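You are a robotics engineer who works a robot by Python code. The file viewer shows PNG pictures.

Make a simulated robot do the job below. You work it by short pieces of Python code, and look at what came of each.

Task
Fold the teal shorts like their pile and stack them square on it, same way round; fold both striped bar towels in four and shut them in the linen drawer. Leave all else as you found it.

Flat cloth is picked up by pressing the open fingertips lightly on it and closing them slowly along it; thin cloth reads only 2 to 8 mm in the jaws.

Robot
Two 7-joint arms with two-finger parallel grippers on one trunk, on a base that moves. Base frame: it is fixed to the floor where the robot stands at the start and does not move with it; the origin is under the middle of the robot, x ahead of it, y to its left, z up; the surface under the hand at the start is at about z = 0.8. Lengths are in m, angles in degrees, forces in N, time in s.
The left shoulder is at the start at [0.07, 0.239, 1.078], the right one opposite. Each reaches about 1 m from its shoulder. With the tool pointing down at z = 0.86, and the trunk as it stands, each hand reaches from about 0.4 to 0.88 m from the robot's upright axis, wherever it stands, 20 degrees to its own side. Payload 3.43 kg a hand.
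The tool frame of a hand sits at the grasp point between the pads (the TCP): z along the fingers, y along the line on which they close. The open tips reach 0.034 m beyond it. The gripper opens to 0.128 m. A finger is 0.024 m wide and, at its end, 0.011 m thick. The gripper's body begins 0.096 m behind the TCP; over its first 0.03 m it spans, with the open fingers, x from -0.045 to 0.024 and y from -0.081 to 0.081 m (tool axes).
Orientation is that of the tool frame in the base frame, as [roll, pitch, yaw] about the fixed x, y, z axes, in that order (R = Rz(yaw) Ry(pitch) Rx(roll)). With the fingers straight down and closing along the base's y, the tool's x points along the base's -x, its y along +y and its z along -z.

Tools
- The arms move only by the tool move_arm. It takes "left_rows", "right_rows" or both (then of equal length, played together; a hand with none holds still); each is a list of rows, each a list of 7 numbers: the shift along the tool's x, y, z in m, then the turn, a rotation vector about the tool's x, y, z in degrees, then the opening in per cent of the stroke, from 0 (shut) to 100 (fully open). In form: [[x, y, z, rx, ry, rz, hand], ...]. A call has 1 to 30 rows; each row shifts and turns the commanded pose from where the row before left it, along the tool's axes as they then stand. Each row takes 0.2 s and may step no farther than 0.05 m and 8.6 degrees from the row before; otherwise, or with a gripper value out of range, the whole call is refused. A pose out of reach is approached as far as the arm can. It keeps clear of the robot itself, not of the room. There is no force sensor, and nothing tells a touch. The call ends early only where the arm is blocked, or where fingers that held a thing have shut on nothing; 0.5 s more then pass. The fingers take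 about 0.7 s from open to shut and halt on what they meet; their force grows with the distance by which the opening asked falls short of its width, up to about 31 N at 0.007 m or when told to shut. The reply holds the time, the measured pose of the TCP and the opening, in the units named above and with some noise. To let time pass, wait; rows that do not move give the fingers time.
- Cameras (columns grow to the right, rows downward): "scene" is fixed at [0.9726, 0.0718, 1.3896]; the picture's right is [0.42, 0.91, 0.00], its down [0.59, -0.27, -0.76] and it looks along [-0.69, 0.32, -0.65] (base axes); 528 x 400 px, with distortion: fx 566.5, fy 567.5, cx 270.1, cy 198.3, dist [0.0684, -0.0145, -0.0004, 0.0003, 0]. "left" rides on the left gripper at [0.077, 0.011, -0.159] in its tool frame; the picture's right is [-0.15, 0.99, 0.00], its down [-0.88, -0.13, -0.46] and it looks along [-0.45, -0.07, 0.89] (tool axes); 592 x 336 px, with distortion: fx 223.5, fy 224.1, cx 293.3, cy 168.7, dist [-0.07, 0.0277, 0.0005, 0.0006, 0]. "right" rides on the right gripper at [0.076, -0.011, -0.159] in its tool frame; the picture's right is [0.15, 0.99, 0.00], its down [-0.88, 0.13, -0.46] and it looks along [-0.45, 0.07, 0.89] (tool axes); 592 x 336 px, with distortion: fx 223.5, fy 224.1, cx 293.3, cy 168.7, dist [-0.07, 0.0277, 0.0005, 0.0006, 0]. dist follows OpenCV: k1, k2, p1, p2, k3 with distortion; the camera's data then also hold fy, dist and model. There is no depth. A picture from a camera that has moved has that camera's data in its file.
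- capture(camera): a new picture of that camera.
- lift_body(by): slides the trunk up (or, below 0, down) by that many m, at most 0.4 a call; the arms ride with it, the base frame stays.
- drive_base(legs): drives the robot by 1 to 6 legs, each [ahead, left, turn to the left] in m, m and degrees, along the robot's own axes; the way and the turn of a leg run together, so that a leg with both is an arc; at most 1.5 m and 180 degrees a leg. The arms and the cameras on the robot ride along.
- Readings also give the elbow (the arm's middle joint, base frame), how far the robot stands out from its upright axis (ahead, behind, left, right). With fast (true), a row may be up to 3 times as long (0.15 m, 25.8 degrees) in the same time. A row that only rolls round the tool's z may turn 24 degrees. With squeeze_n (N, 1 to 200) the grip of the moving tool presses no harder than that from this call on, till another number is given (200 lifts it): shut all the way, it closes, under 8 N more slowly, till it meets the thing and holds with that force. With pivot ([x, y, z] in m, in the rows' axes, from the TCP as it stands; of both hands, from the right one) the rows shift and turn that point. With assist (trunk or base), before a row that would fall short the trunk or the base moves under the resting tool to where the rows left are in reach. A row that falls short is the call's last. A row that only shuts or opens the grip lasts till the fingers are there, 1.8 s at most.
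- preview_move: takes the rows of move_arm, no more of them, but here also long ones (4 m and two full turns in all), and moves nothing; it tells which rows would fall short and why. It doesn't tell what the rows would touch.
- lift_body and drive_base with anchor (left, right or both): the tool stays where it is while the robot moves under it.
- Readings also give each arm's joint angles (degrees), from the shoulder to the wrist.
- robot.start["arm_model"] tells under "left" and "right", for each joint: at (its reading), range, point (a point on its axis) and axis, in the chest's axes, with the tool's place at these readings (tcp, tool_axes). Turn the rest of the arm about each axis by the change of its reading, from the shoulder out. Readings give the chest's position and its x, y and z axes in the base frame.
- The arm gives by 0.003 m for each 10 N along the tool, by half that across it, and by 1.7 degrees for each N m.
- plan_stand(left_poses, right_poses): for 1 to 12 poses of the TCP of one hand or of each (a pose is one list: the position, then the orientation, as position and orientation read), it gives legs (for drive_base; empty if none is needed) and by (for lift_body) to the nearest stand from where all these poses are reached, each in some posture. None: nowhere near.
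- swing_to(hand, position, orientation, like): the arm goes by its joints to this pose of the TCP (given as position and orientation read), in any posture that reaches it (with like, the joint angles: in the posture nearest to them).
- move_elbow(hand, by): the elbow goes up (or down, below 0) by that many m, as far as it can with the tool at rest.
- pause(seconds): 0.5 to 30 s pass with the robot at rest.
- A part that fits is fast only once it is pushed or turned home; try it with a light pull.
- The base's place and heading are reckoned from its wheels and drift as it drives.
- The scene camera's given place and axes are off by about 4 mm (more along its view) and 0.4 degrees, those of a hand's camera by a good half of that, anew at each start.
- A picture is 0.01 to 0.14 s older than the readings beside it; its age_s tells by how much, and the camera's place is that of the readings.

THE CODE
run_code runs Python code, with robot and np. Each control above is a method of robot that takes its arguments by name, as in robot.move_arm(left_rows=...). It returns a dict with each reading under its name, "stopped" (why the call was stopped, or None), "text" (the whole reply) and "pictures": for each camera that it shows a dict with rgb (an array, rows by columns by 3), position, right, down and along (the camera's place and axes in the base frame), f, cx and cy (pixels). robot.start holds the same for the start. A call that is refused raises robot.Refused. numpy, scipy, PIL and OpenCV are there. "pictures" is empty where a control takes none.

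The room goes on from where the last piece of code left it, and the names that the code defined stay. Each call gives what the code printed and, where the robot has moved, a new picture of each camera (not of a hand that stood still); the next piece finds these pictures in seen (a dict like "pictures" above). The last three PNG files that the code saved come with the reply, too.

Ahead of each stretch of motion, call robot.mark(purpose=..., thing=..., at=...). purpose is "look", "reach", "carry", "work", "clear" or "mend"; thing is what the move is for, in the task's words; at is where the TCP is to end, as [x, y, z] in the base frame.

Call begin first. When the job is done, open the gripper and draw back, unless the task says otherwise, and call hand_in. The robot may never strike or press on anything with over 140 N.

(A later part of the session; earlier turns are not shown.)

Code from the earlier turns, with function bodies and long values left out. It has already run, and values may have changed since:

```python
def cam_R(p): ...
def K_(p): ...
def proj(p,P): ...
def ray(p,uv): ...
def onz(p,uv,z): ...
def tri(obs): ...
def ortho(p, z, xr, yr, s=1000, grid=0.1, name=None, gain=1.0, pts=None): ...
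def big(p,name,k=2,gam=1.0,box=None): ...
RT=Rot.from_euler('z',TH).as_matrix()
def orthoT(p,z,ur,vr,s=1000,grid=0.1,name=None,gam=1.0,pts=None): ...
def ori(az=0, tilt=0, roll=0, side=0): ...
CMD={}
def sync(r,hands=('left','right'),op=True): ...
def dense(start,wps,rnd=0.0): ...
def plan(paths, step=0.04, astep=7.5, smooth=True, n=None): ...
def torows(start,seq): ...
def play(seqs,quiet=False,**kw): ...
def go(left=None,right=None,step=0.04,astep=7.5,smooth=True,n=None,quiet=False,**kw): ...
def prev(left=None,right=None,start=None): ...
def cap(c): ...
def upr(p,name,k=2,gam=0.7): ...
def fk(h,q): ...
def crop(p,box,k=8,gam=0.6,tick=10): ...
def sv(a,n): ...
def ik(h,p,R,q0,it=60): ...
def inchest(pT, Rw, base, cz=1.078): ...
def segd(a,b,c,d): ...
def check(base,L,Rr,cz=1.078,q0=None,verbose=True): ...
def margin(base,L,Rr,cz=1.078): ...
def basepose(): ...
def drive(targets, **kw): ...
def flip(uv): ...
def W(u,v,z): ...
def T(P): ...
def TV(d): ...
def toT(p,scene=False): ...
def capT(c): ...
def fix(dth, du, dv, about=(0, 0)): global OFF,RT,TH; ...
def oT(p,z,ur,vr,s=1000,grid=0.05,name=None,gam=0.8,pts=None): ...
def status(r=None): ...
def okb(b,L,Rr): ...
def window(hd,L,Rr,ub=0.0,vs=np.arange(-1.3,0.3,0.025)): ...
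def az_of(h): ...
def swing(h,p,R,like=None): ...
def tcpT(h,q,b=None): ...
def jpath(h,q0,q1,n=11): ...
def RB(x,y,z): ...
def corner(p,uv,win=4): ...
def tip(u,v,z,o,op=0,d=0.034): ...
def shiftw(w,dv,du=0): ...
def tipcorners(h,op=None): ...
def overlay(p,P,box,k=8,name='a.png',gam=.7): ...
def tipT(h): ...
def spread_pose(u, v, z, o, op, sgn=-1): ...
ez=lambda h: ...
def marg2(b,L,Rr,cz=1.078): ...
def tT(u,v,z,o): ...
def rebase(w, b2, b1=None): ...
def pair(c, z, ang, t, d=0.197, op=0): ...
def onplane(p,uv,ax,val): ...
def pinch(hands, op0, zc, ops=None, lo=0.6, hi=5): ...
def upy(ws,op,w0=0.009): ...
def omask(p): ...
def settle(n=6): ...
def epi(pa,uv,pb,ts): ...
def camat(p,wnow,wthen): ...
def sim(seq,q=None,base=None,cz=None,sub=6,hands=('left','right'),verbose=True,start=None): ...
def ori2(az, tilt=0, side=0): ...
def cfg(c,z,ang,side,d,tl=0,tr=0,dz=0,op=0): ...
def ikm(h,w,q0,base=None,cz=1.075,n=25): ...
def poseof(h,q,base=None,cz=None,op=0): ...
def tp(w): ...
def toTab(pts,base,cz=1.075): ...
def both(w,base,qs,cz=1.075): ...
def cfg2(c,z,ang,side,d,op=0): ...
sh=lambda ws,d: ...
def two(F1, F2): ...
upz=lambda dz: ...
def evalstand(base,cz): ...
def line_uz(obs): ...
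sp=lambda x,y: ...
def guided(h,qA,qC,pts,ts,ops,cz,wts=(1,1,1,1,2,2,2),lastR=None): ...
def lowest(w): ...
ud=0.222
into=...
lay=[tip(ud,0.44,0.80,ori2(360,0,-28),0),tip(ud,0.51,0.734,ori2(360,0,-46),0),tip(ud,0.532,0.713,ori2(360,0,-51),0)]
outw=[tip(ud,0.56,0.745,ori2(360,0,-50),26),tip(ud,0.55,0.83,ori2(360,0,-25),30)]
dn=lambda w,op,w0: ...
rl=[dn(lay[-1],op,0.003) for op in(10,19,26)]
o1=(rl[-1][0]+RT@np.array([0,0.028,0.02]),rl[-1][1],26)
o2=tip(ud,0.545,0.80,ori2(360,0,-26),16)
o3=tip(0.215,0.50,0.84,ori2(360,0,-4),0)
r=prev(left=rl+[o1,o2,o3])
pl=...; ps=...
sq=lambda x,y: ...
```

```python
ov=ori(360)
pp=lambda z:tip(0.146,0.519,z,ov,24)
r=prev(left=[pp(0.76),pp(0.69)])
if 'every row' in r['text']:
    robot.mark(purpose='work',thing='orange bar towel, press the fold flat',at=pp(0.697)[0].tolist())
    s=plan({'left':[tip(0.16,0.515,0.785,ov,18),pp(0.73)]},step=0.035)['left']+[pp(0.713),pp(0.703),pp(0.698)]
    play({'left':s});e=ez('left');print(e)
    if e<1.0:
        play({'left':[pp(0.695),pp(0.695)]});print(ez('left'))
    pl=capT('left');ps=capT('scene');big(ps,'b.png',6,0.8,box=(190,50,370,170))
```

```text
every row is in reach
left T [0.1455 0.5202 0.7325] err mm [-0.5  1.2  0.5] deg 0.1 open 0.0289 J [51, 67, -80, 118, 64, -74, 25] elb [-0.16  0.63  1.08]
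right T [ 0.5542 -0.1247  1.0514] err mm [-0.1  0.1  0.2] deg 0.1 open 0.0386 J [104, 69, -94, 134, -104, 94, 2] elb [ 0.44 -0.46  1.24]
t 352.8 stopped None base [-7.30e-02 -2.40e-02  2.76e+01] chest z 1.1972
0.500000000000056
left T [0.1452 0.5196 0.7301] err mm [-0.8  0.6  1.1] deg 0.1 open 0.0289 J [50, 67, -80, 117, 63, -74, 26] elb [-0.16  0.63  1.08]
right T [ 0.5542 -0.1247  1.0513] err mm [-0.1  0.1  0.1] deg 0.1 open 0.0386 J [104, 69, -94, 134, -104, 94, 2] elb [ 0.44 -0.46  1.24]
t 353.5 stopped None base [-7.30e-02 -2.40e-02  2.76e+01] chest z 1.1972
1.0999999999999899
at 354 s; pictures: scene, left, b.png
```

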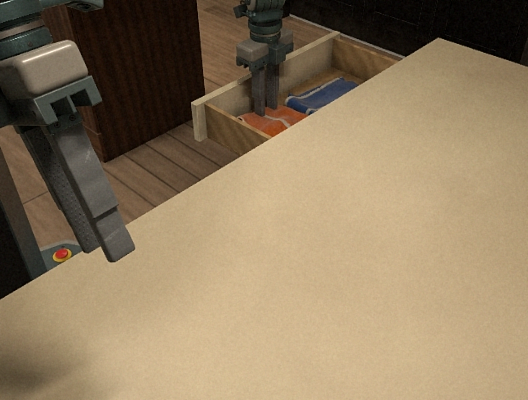

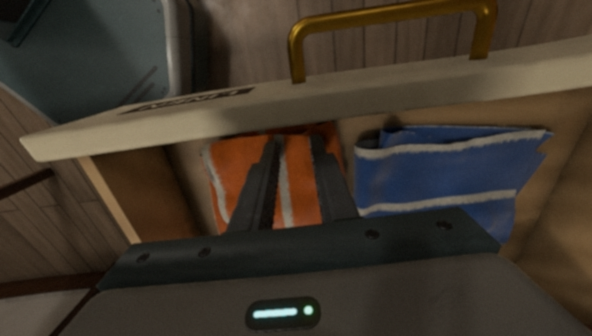

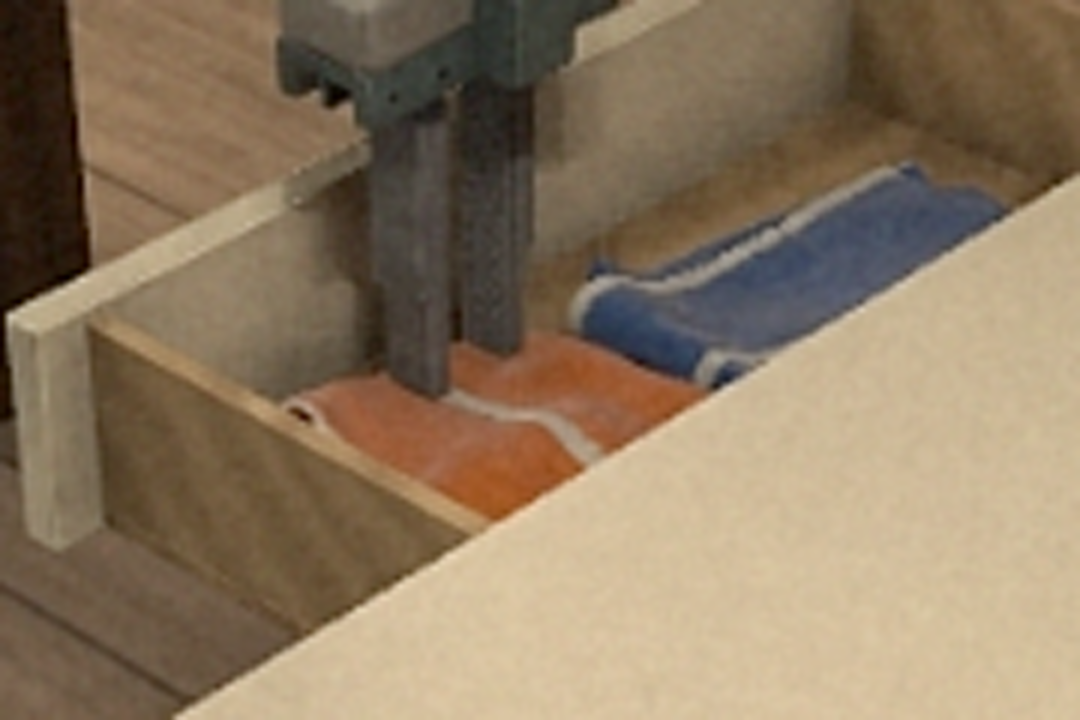

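```python
op_=ori(360,32)
zt=0.745;ut=lambda uf:uf-0.012*np.cos(np.radians(32))
w_up=[pp(0.715),tip(0.146,0.53,0.775,ov,16),tip(0.125,0.56,0.825,ori(360,8),6)]
w_fr=[tip(0.06,0.59,0.81,ori(360,24),0),tip(0.052,0.595,0.765,op_,0),tip(ut(0.086)-0.008,0.595,zt,op_,0)]
push=[tip(ut(0.2),0.595,zt,op_,0),tip(ut(0.347),0.595,zt,op_,0)]
r=prev(left=w_up+w_fr+push);sim([(w,) for w in w_up+w_fr+push],hands=('left',))
for w in w_fr: print(lowest(w)[:4].round(3).tolist())
if 'every row' in r['text']:
    robot.mark(purpose='clear',thing='orange bar towel',at=w_up[-1][0].tolist())
    go(left=w_up,step=0.03)
    pl=capT('left');ps=capT('scene');big(ps,'b.png',6,0.8,box=(190,50,370,170));oT(pl,0.70,(0.06,0.40),(0.35,0.84),2200,name='a.png',gam=0.6)
```

```text
every row is in reach
l e0.000 q[52, 67, -79, 118, 65, -76, 26] w[0.44, 0.38, -0.21] 
l e0.000 q[57, 70, -76, 122, 71, -81, 24] w[0.45, 0.39, -0.15] 
l e0.000 q[57, 81, -73, 126, 74, -73, 19] w[0.41, 0.44, -0.1] 
l e0.000 q[49, 99, -81, 128, 70, -37, 9] w[0.3, 0.53, -0.14] 
l e0.000 q[46, 99, -92, 123, 57, -18, 14] w[0.27, 0.55, -0.2] 
l e0.000 q[47, 95, -93, 121, 52, -19, 19] w[0.28, 0.55, -0.22] 
l e0.000 q[53, 81, -88, 116, 56, -32, 21] w[0.39, 0.49, -0.22] 
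l e0.000 q[60, 63, -85, 102, 61, -41, 19] w[0.52, 0.42, -0.22] 
[[0.071, 0.579, 0.815], [0.071, 0.601, 0.815], [0.049, 0.579, 0.805], [0.049, 0.601, 0.805]]
[[0.062, 0.584, 0.771], [0.062, 0.606, 0.771], [0.042, 0.584, 0.759], [0.042, 0.606, 0.759]]
[[0.078, 0.584, 0.751], [0.078, 0.606, 0.751], [0.058, 0.584, 0.739], [0.058, 0.606, 0.739]]
left T [0.1195 0.5609 0.8596] err mm [-0.8  0.9  0.9] deg 0.2 open 0.0074 J [56, 81, -72, 126, 75, -74, 18] elb [-0.24  0.63  1.15]
right T [ 0.5541 -0.1244  1.0514] err mm [-0.2  0.4  0.2] deg 0.1 open 0.0386 J [104, 68, -94, 134, -104, 94, 2] elb [ 0.44 -0.46  1.24]
t 355.5 stopped None base [-7.30e-02 -2.40e-02  2.76e+01] chest z 1.1972
at 356 s; pictures: scene, left, b.png, a.png
```

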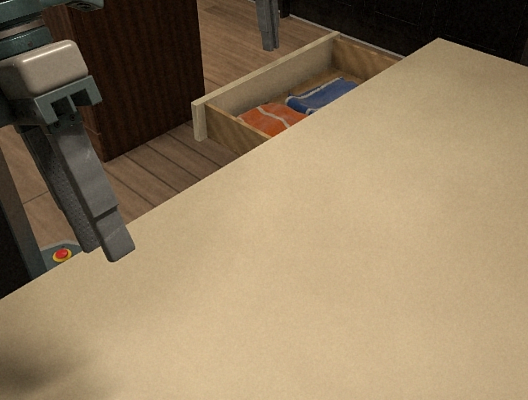

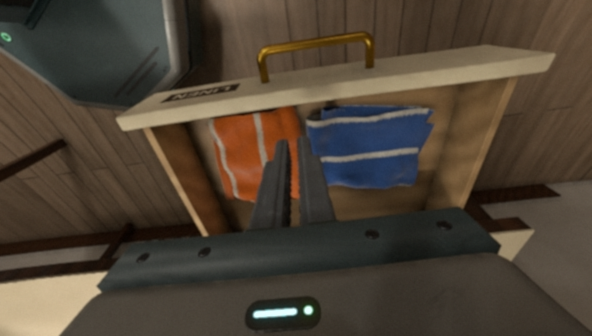

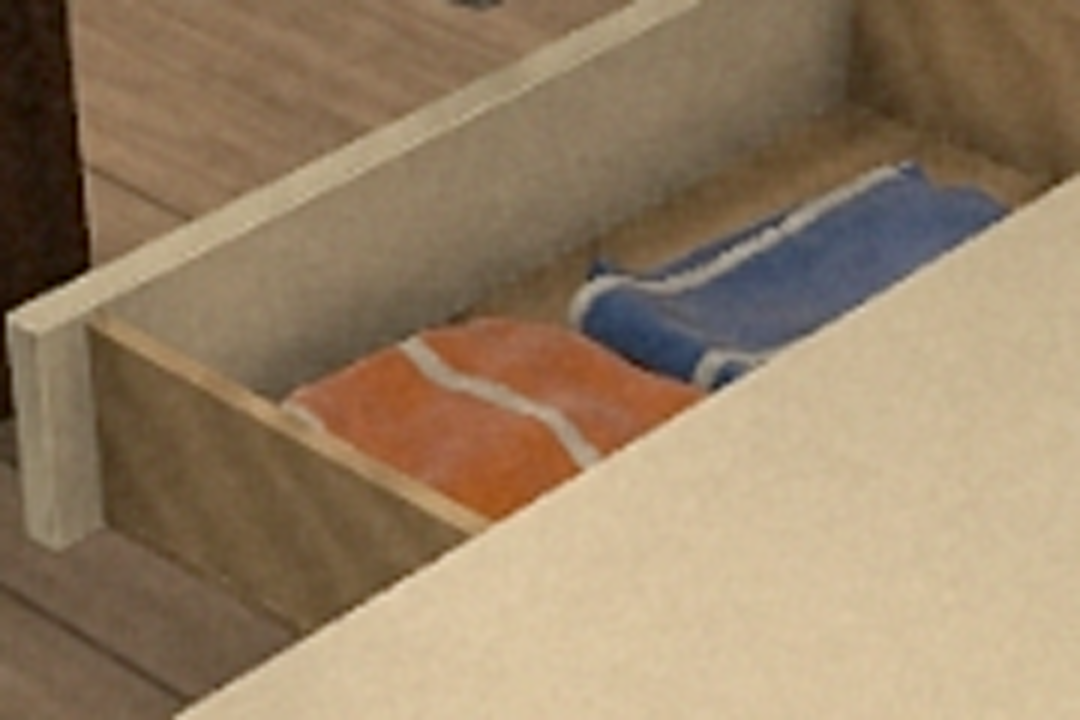

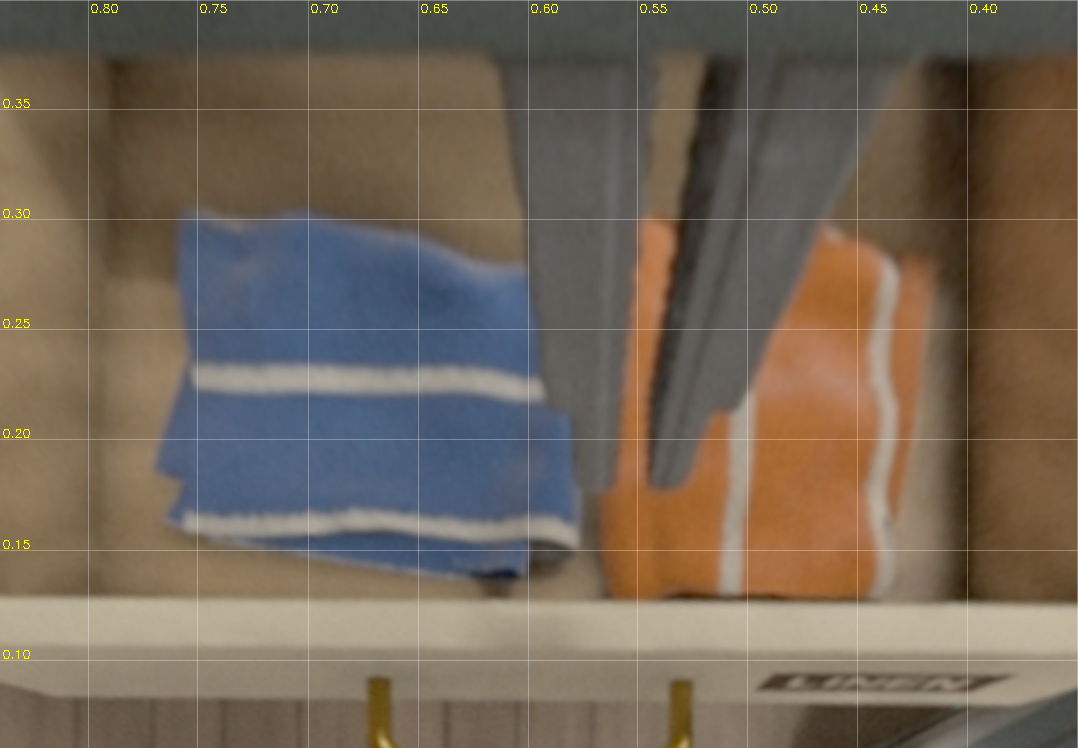

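```python
robot.mark(purpose='reach',thing='linen drawer front',at=w_fr[-1][0].tolist())
go(left=w_fr,step=0.03,quiet=True)
robot.mark(purpose='work',thing='linen drawer, shut it',at=tip(ut(0.338),0.595,zt,op_,0)[0].tolist())
us=[0.086,0.097,0.115,0.14,0.167,0.194,0.221,0.248,0.275,0.298,0.315,0.326,0.331]
play({'left':[tip(ut(u),0.595,zt,op_,0) for u in us]})
print('leading edge',tipcorners('left')[:,0].max())
pl=capT('left');ps=capT('scene');big(pl,'a.png',2,0.7)
```

```text
left T [0.2972 0.5949 0.7732] err mm [-5.6 -0.1 -0.6] deg 1.1 open 0.0 J [59, 66, -85, 104, 62, -41, 19] elb [-0.14  0.64  1.1 ]
right T [ 0.5536 -0.1245  1.0518] err mm [-0.6  0.3  0.6] deg 0.2 open 0.0386 J [104, 68, -94, 134, -104, 94, 2] elb [ 0.44 -0.46  1.24]
t 360.6 stopped None base [-7.30e-02 -2.40e-02  2.76e+01] chest z 1.1975
leading edge 0.32502250058794957
at 361 s; pictures: scene, left, a.png
```

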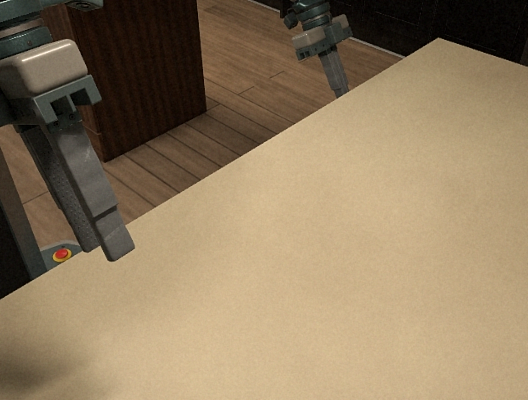

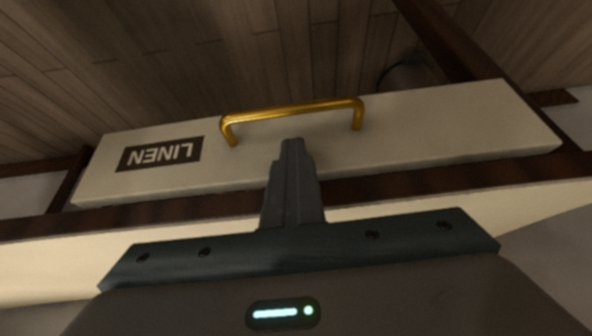

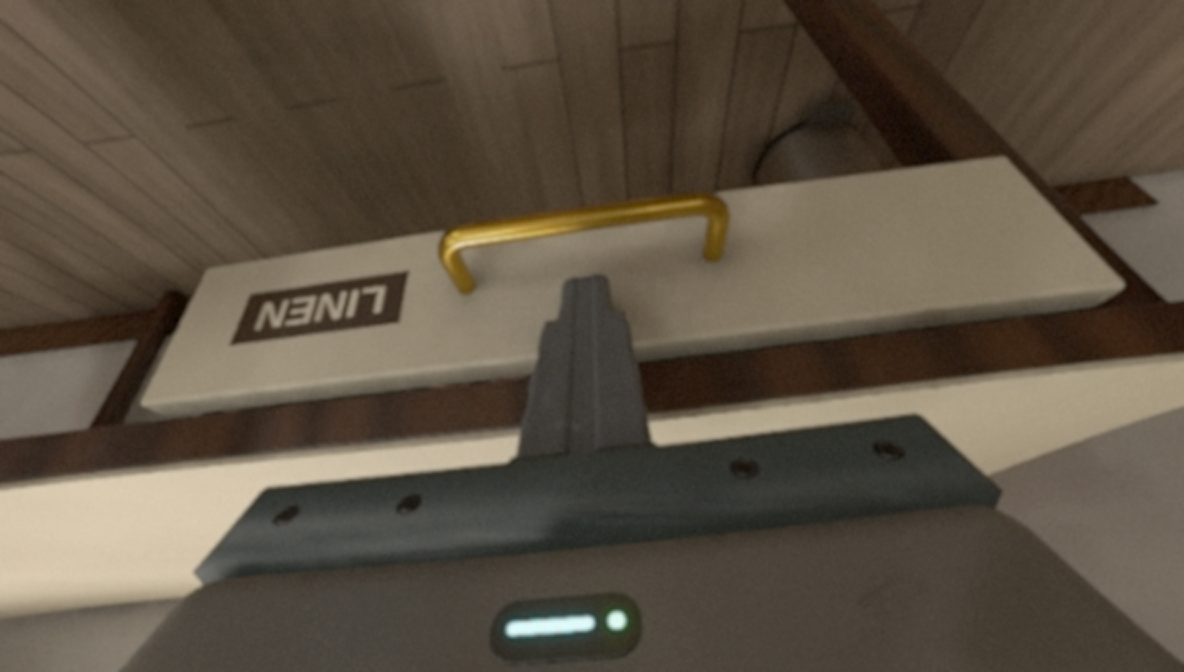

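```python
for u in(0.342,0.3465,0.351,0.355):
    play({'left':[tip(ut(u),0.595,zt,op_,0)]},quiet=True)
    le=tipcorners('left')[:,0].max();lag=(u-le)*1000;print(u,round(le,4),round(lag,1))
    if lag>8.5: break
pl=capT('left');big(pl,'a.png',2,0.7)
```

```text
0.342 0.3354 6.6
0.3465 0.3363 10.2
at 362 s; pictures: scene, left, a.png
```

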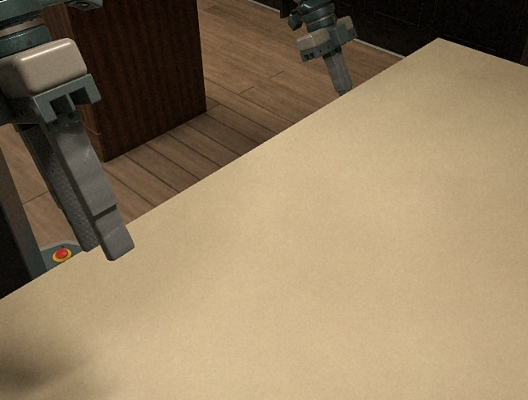

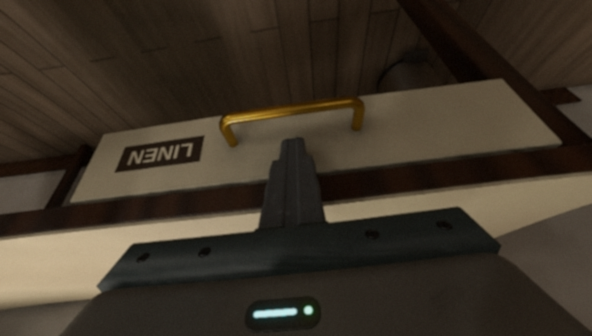

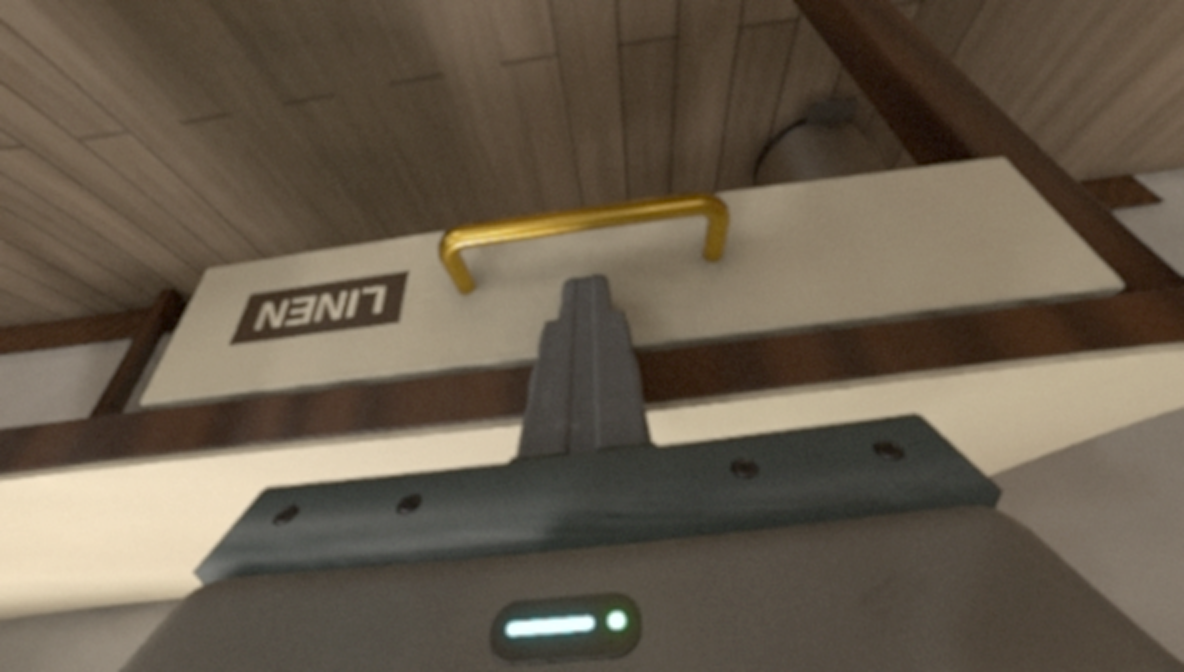

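```python
wl=[tip(0.305,0.595,0.762,op_,0),tip(0.265,0.595,0.82,ori(360,28),45),tip(0.24,0.585,0.90,ori(360,20),100)]
R0=tipT('right')
wr=[tip(0.565,-0.15,1.025,ori2(273,6,22),45),tip(0.56,-0.20,1.04,ori2(280,18,18),75),tip(0.555,-0.24,1.06,ori2(286,28,14),100)]
r=prev(left=wl,right=wr);sim(list(zip(wl,wr)))
if 'every row' in r['text']:
    robot.mark(purpose='clear',thing='linen drawer',at=wl[-1][0].tolist())
    go(left=wl,right=wr,step=0.03)
    pl=capT('left');ps=capT('scene');pr=capT('right');big(pl,'a.png',2,0.7);big(pr,'b.png',2,0.7)
    oT(pr,0.84,(0.50,0.98),(-0.78,-0.35),1700,name='c.png',gam=0.6)
```

```text
every row is in reach
l e0.000 q[59, 68, -84, 107, 61, -41, 20] w[0.49, 0.44, -0.21] r e0.000 q[106, 69, -95, 132, -101, 99, -3] w[0.42, -0.34, 0.08] 
l e0.000 q[65, 74, -83, 114, 68, -50, 17] w[0.47, 0.45, -0.14] r e0.000 q[109, 69, -96, 131, -99, 109, -12] w[0.43, -0.35, 0.09] 
l e0.000 q[75, 74, -79, 118, 79, -69, 17] w[0.48, 0.43, -0.04] r e0.000 q[116, 69, -103, 131, -98, 115, -18] w[0.42, -0.35, 0.09] 
left T [0.227  0.5859 0.9328] err mm [-1.4  0.9  0.9] deg 0.3 open 0.1275 J [76, 76, -81, 119, 79, -69, 17] elb [-0.19  0.64  1.17]
right T [ 0.5438 -0.2267  1.0893] err mm [0.2 0.  0.2] deg 0.2 open 0.1275 J [120, 69, -107, 132, -97, 114, -18] elb [ 0.43 -0.47  1.28]
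t 364.1 stopped None base [-7.30e-02 -2.40e-02  2.76e+01] chest z 1.197
at 364 s; pictures: scene, right, left, a.png, b.png, c.png
```

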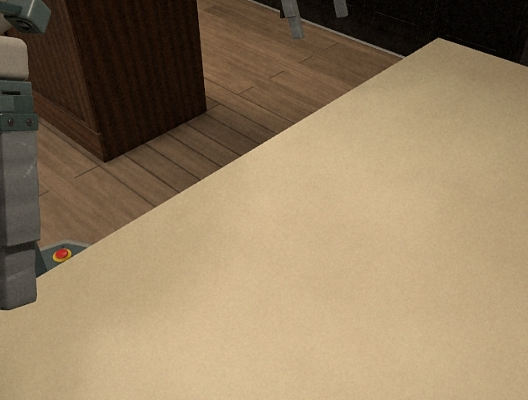

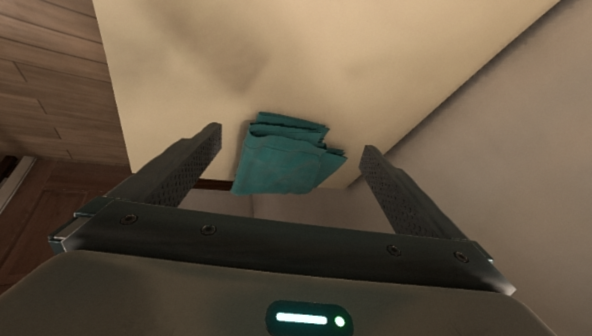

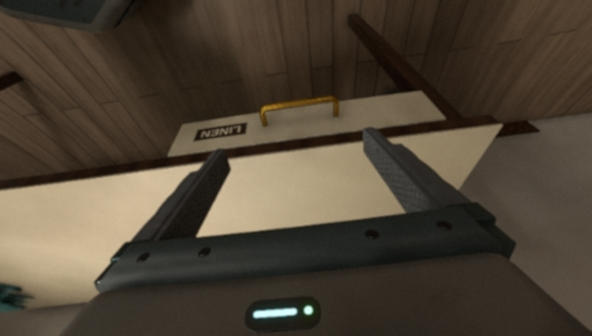

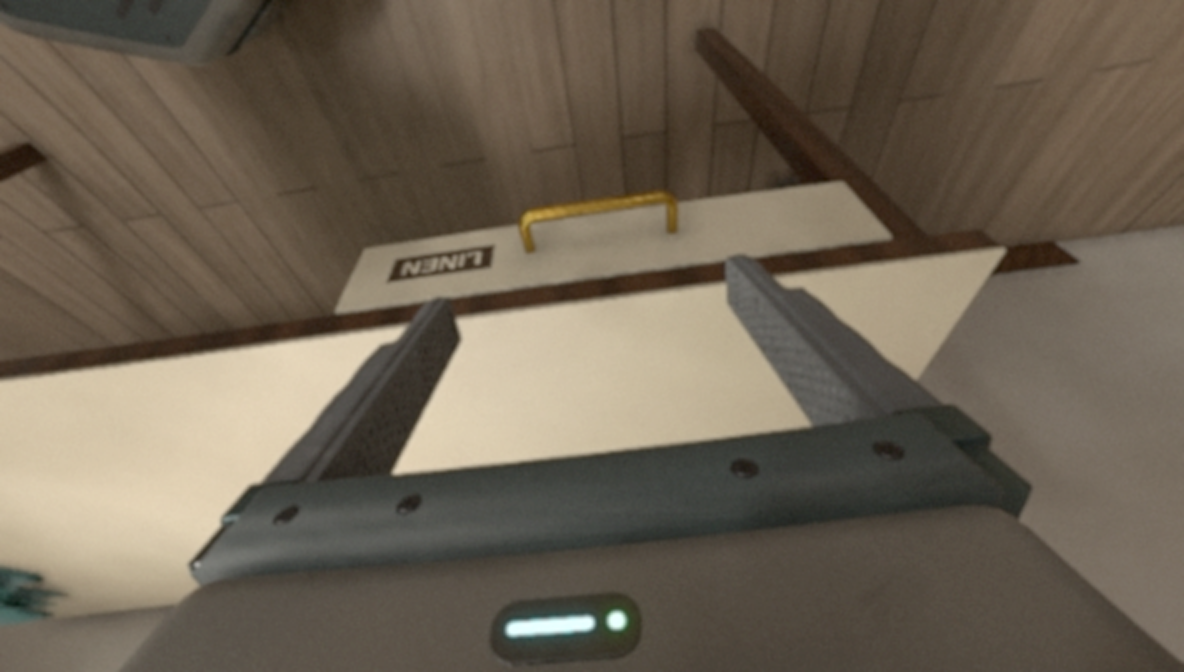

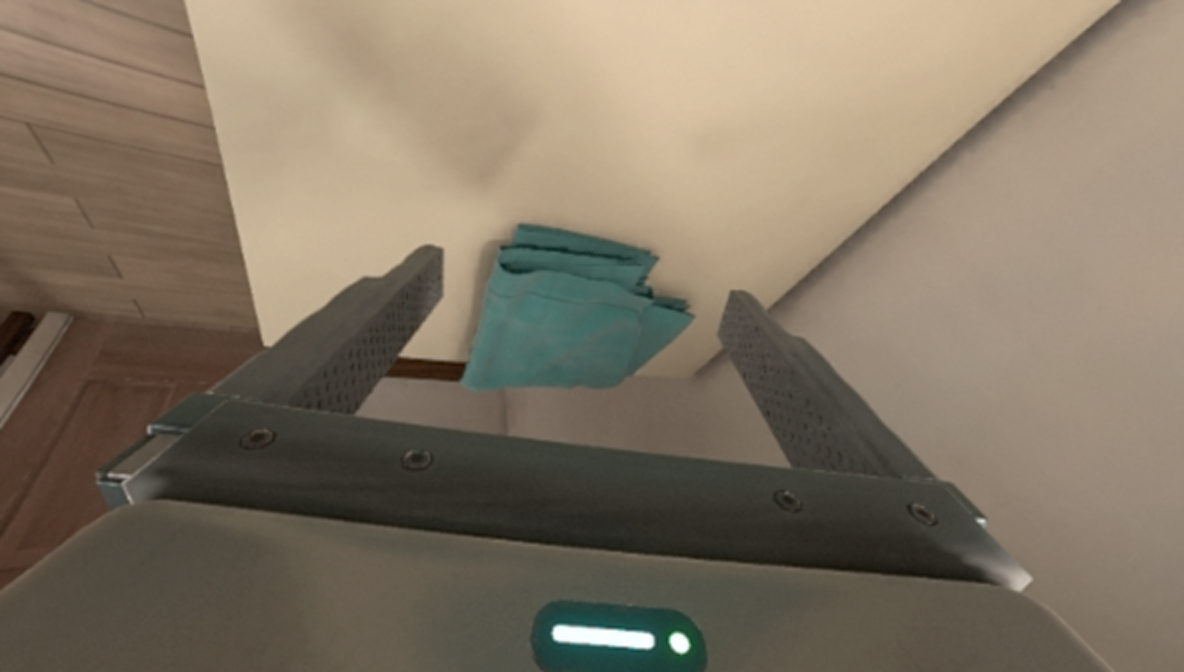

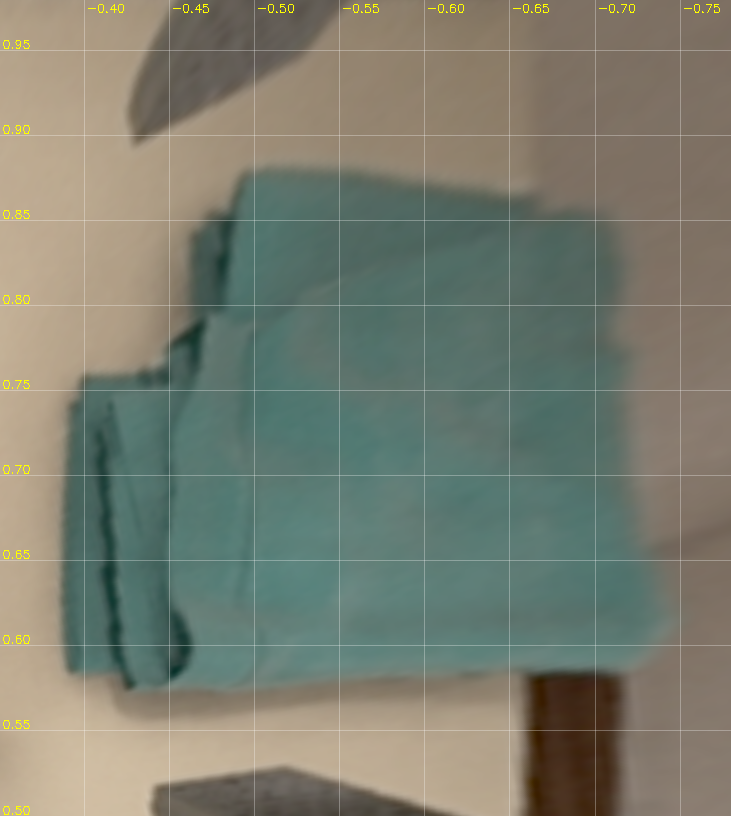

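```python
print('bar now',onz(pl,[(299,102.5)],0.719).round(3),'(was u 0.302 when shut)')
sv(crop(pr,(220,100,360,205),8,0.6),'a.png')
```

```text
bar now [[0.301 0.598 0.719]] (was u 0.302 when shut)
at 364 s; pictures: a.png
```

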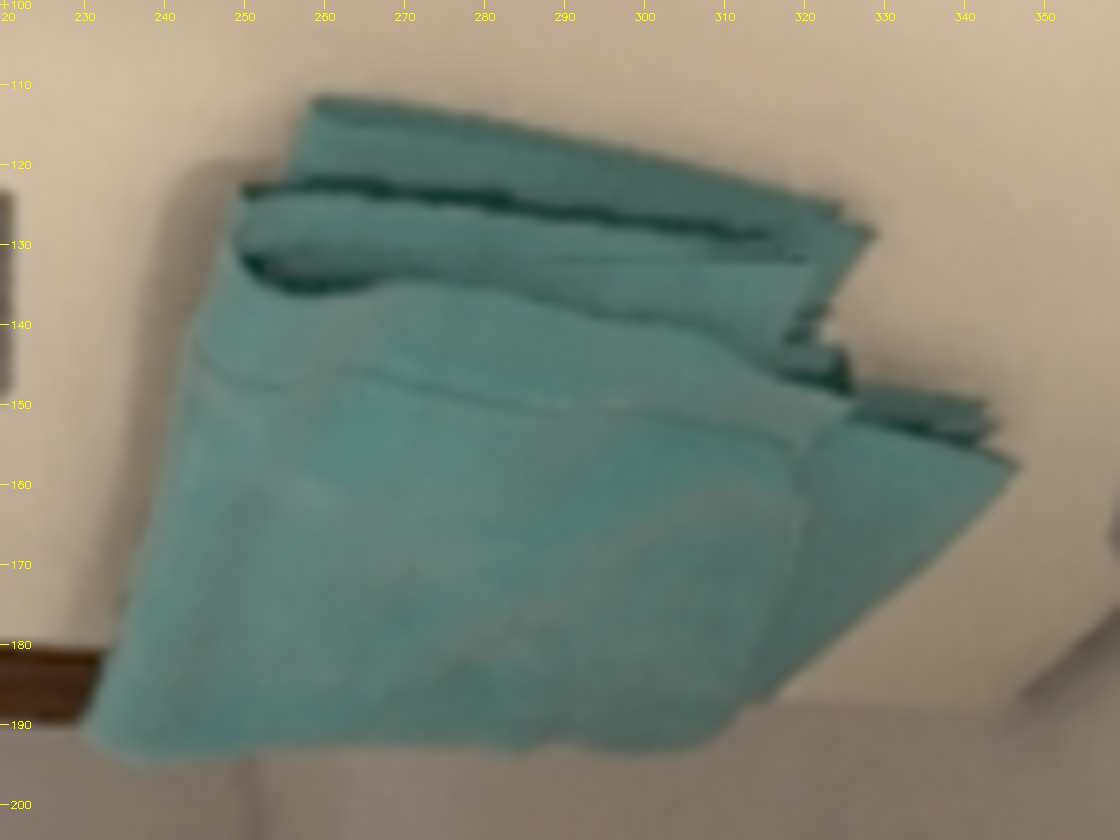

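Request:
hand_in()

```text
Handed in.
```

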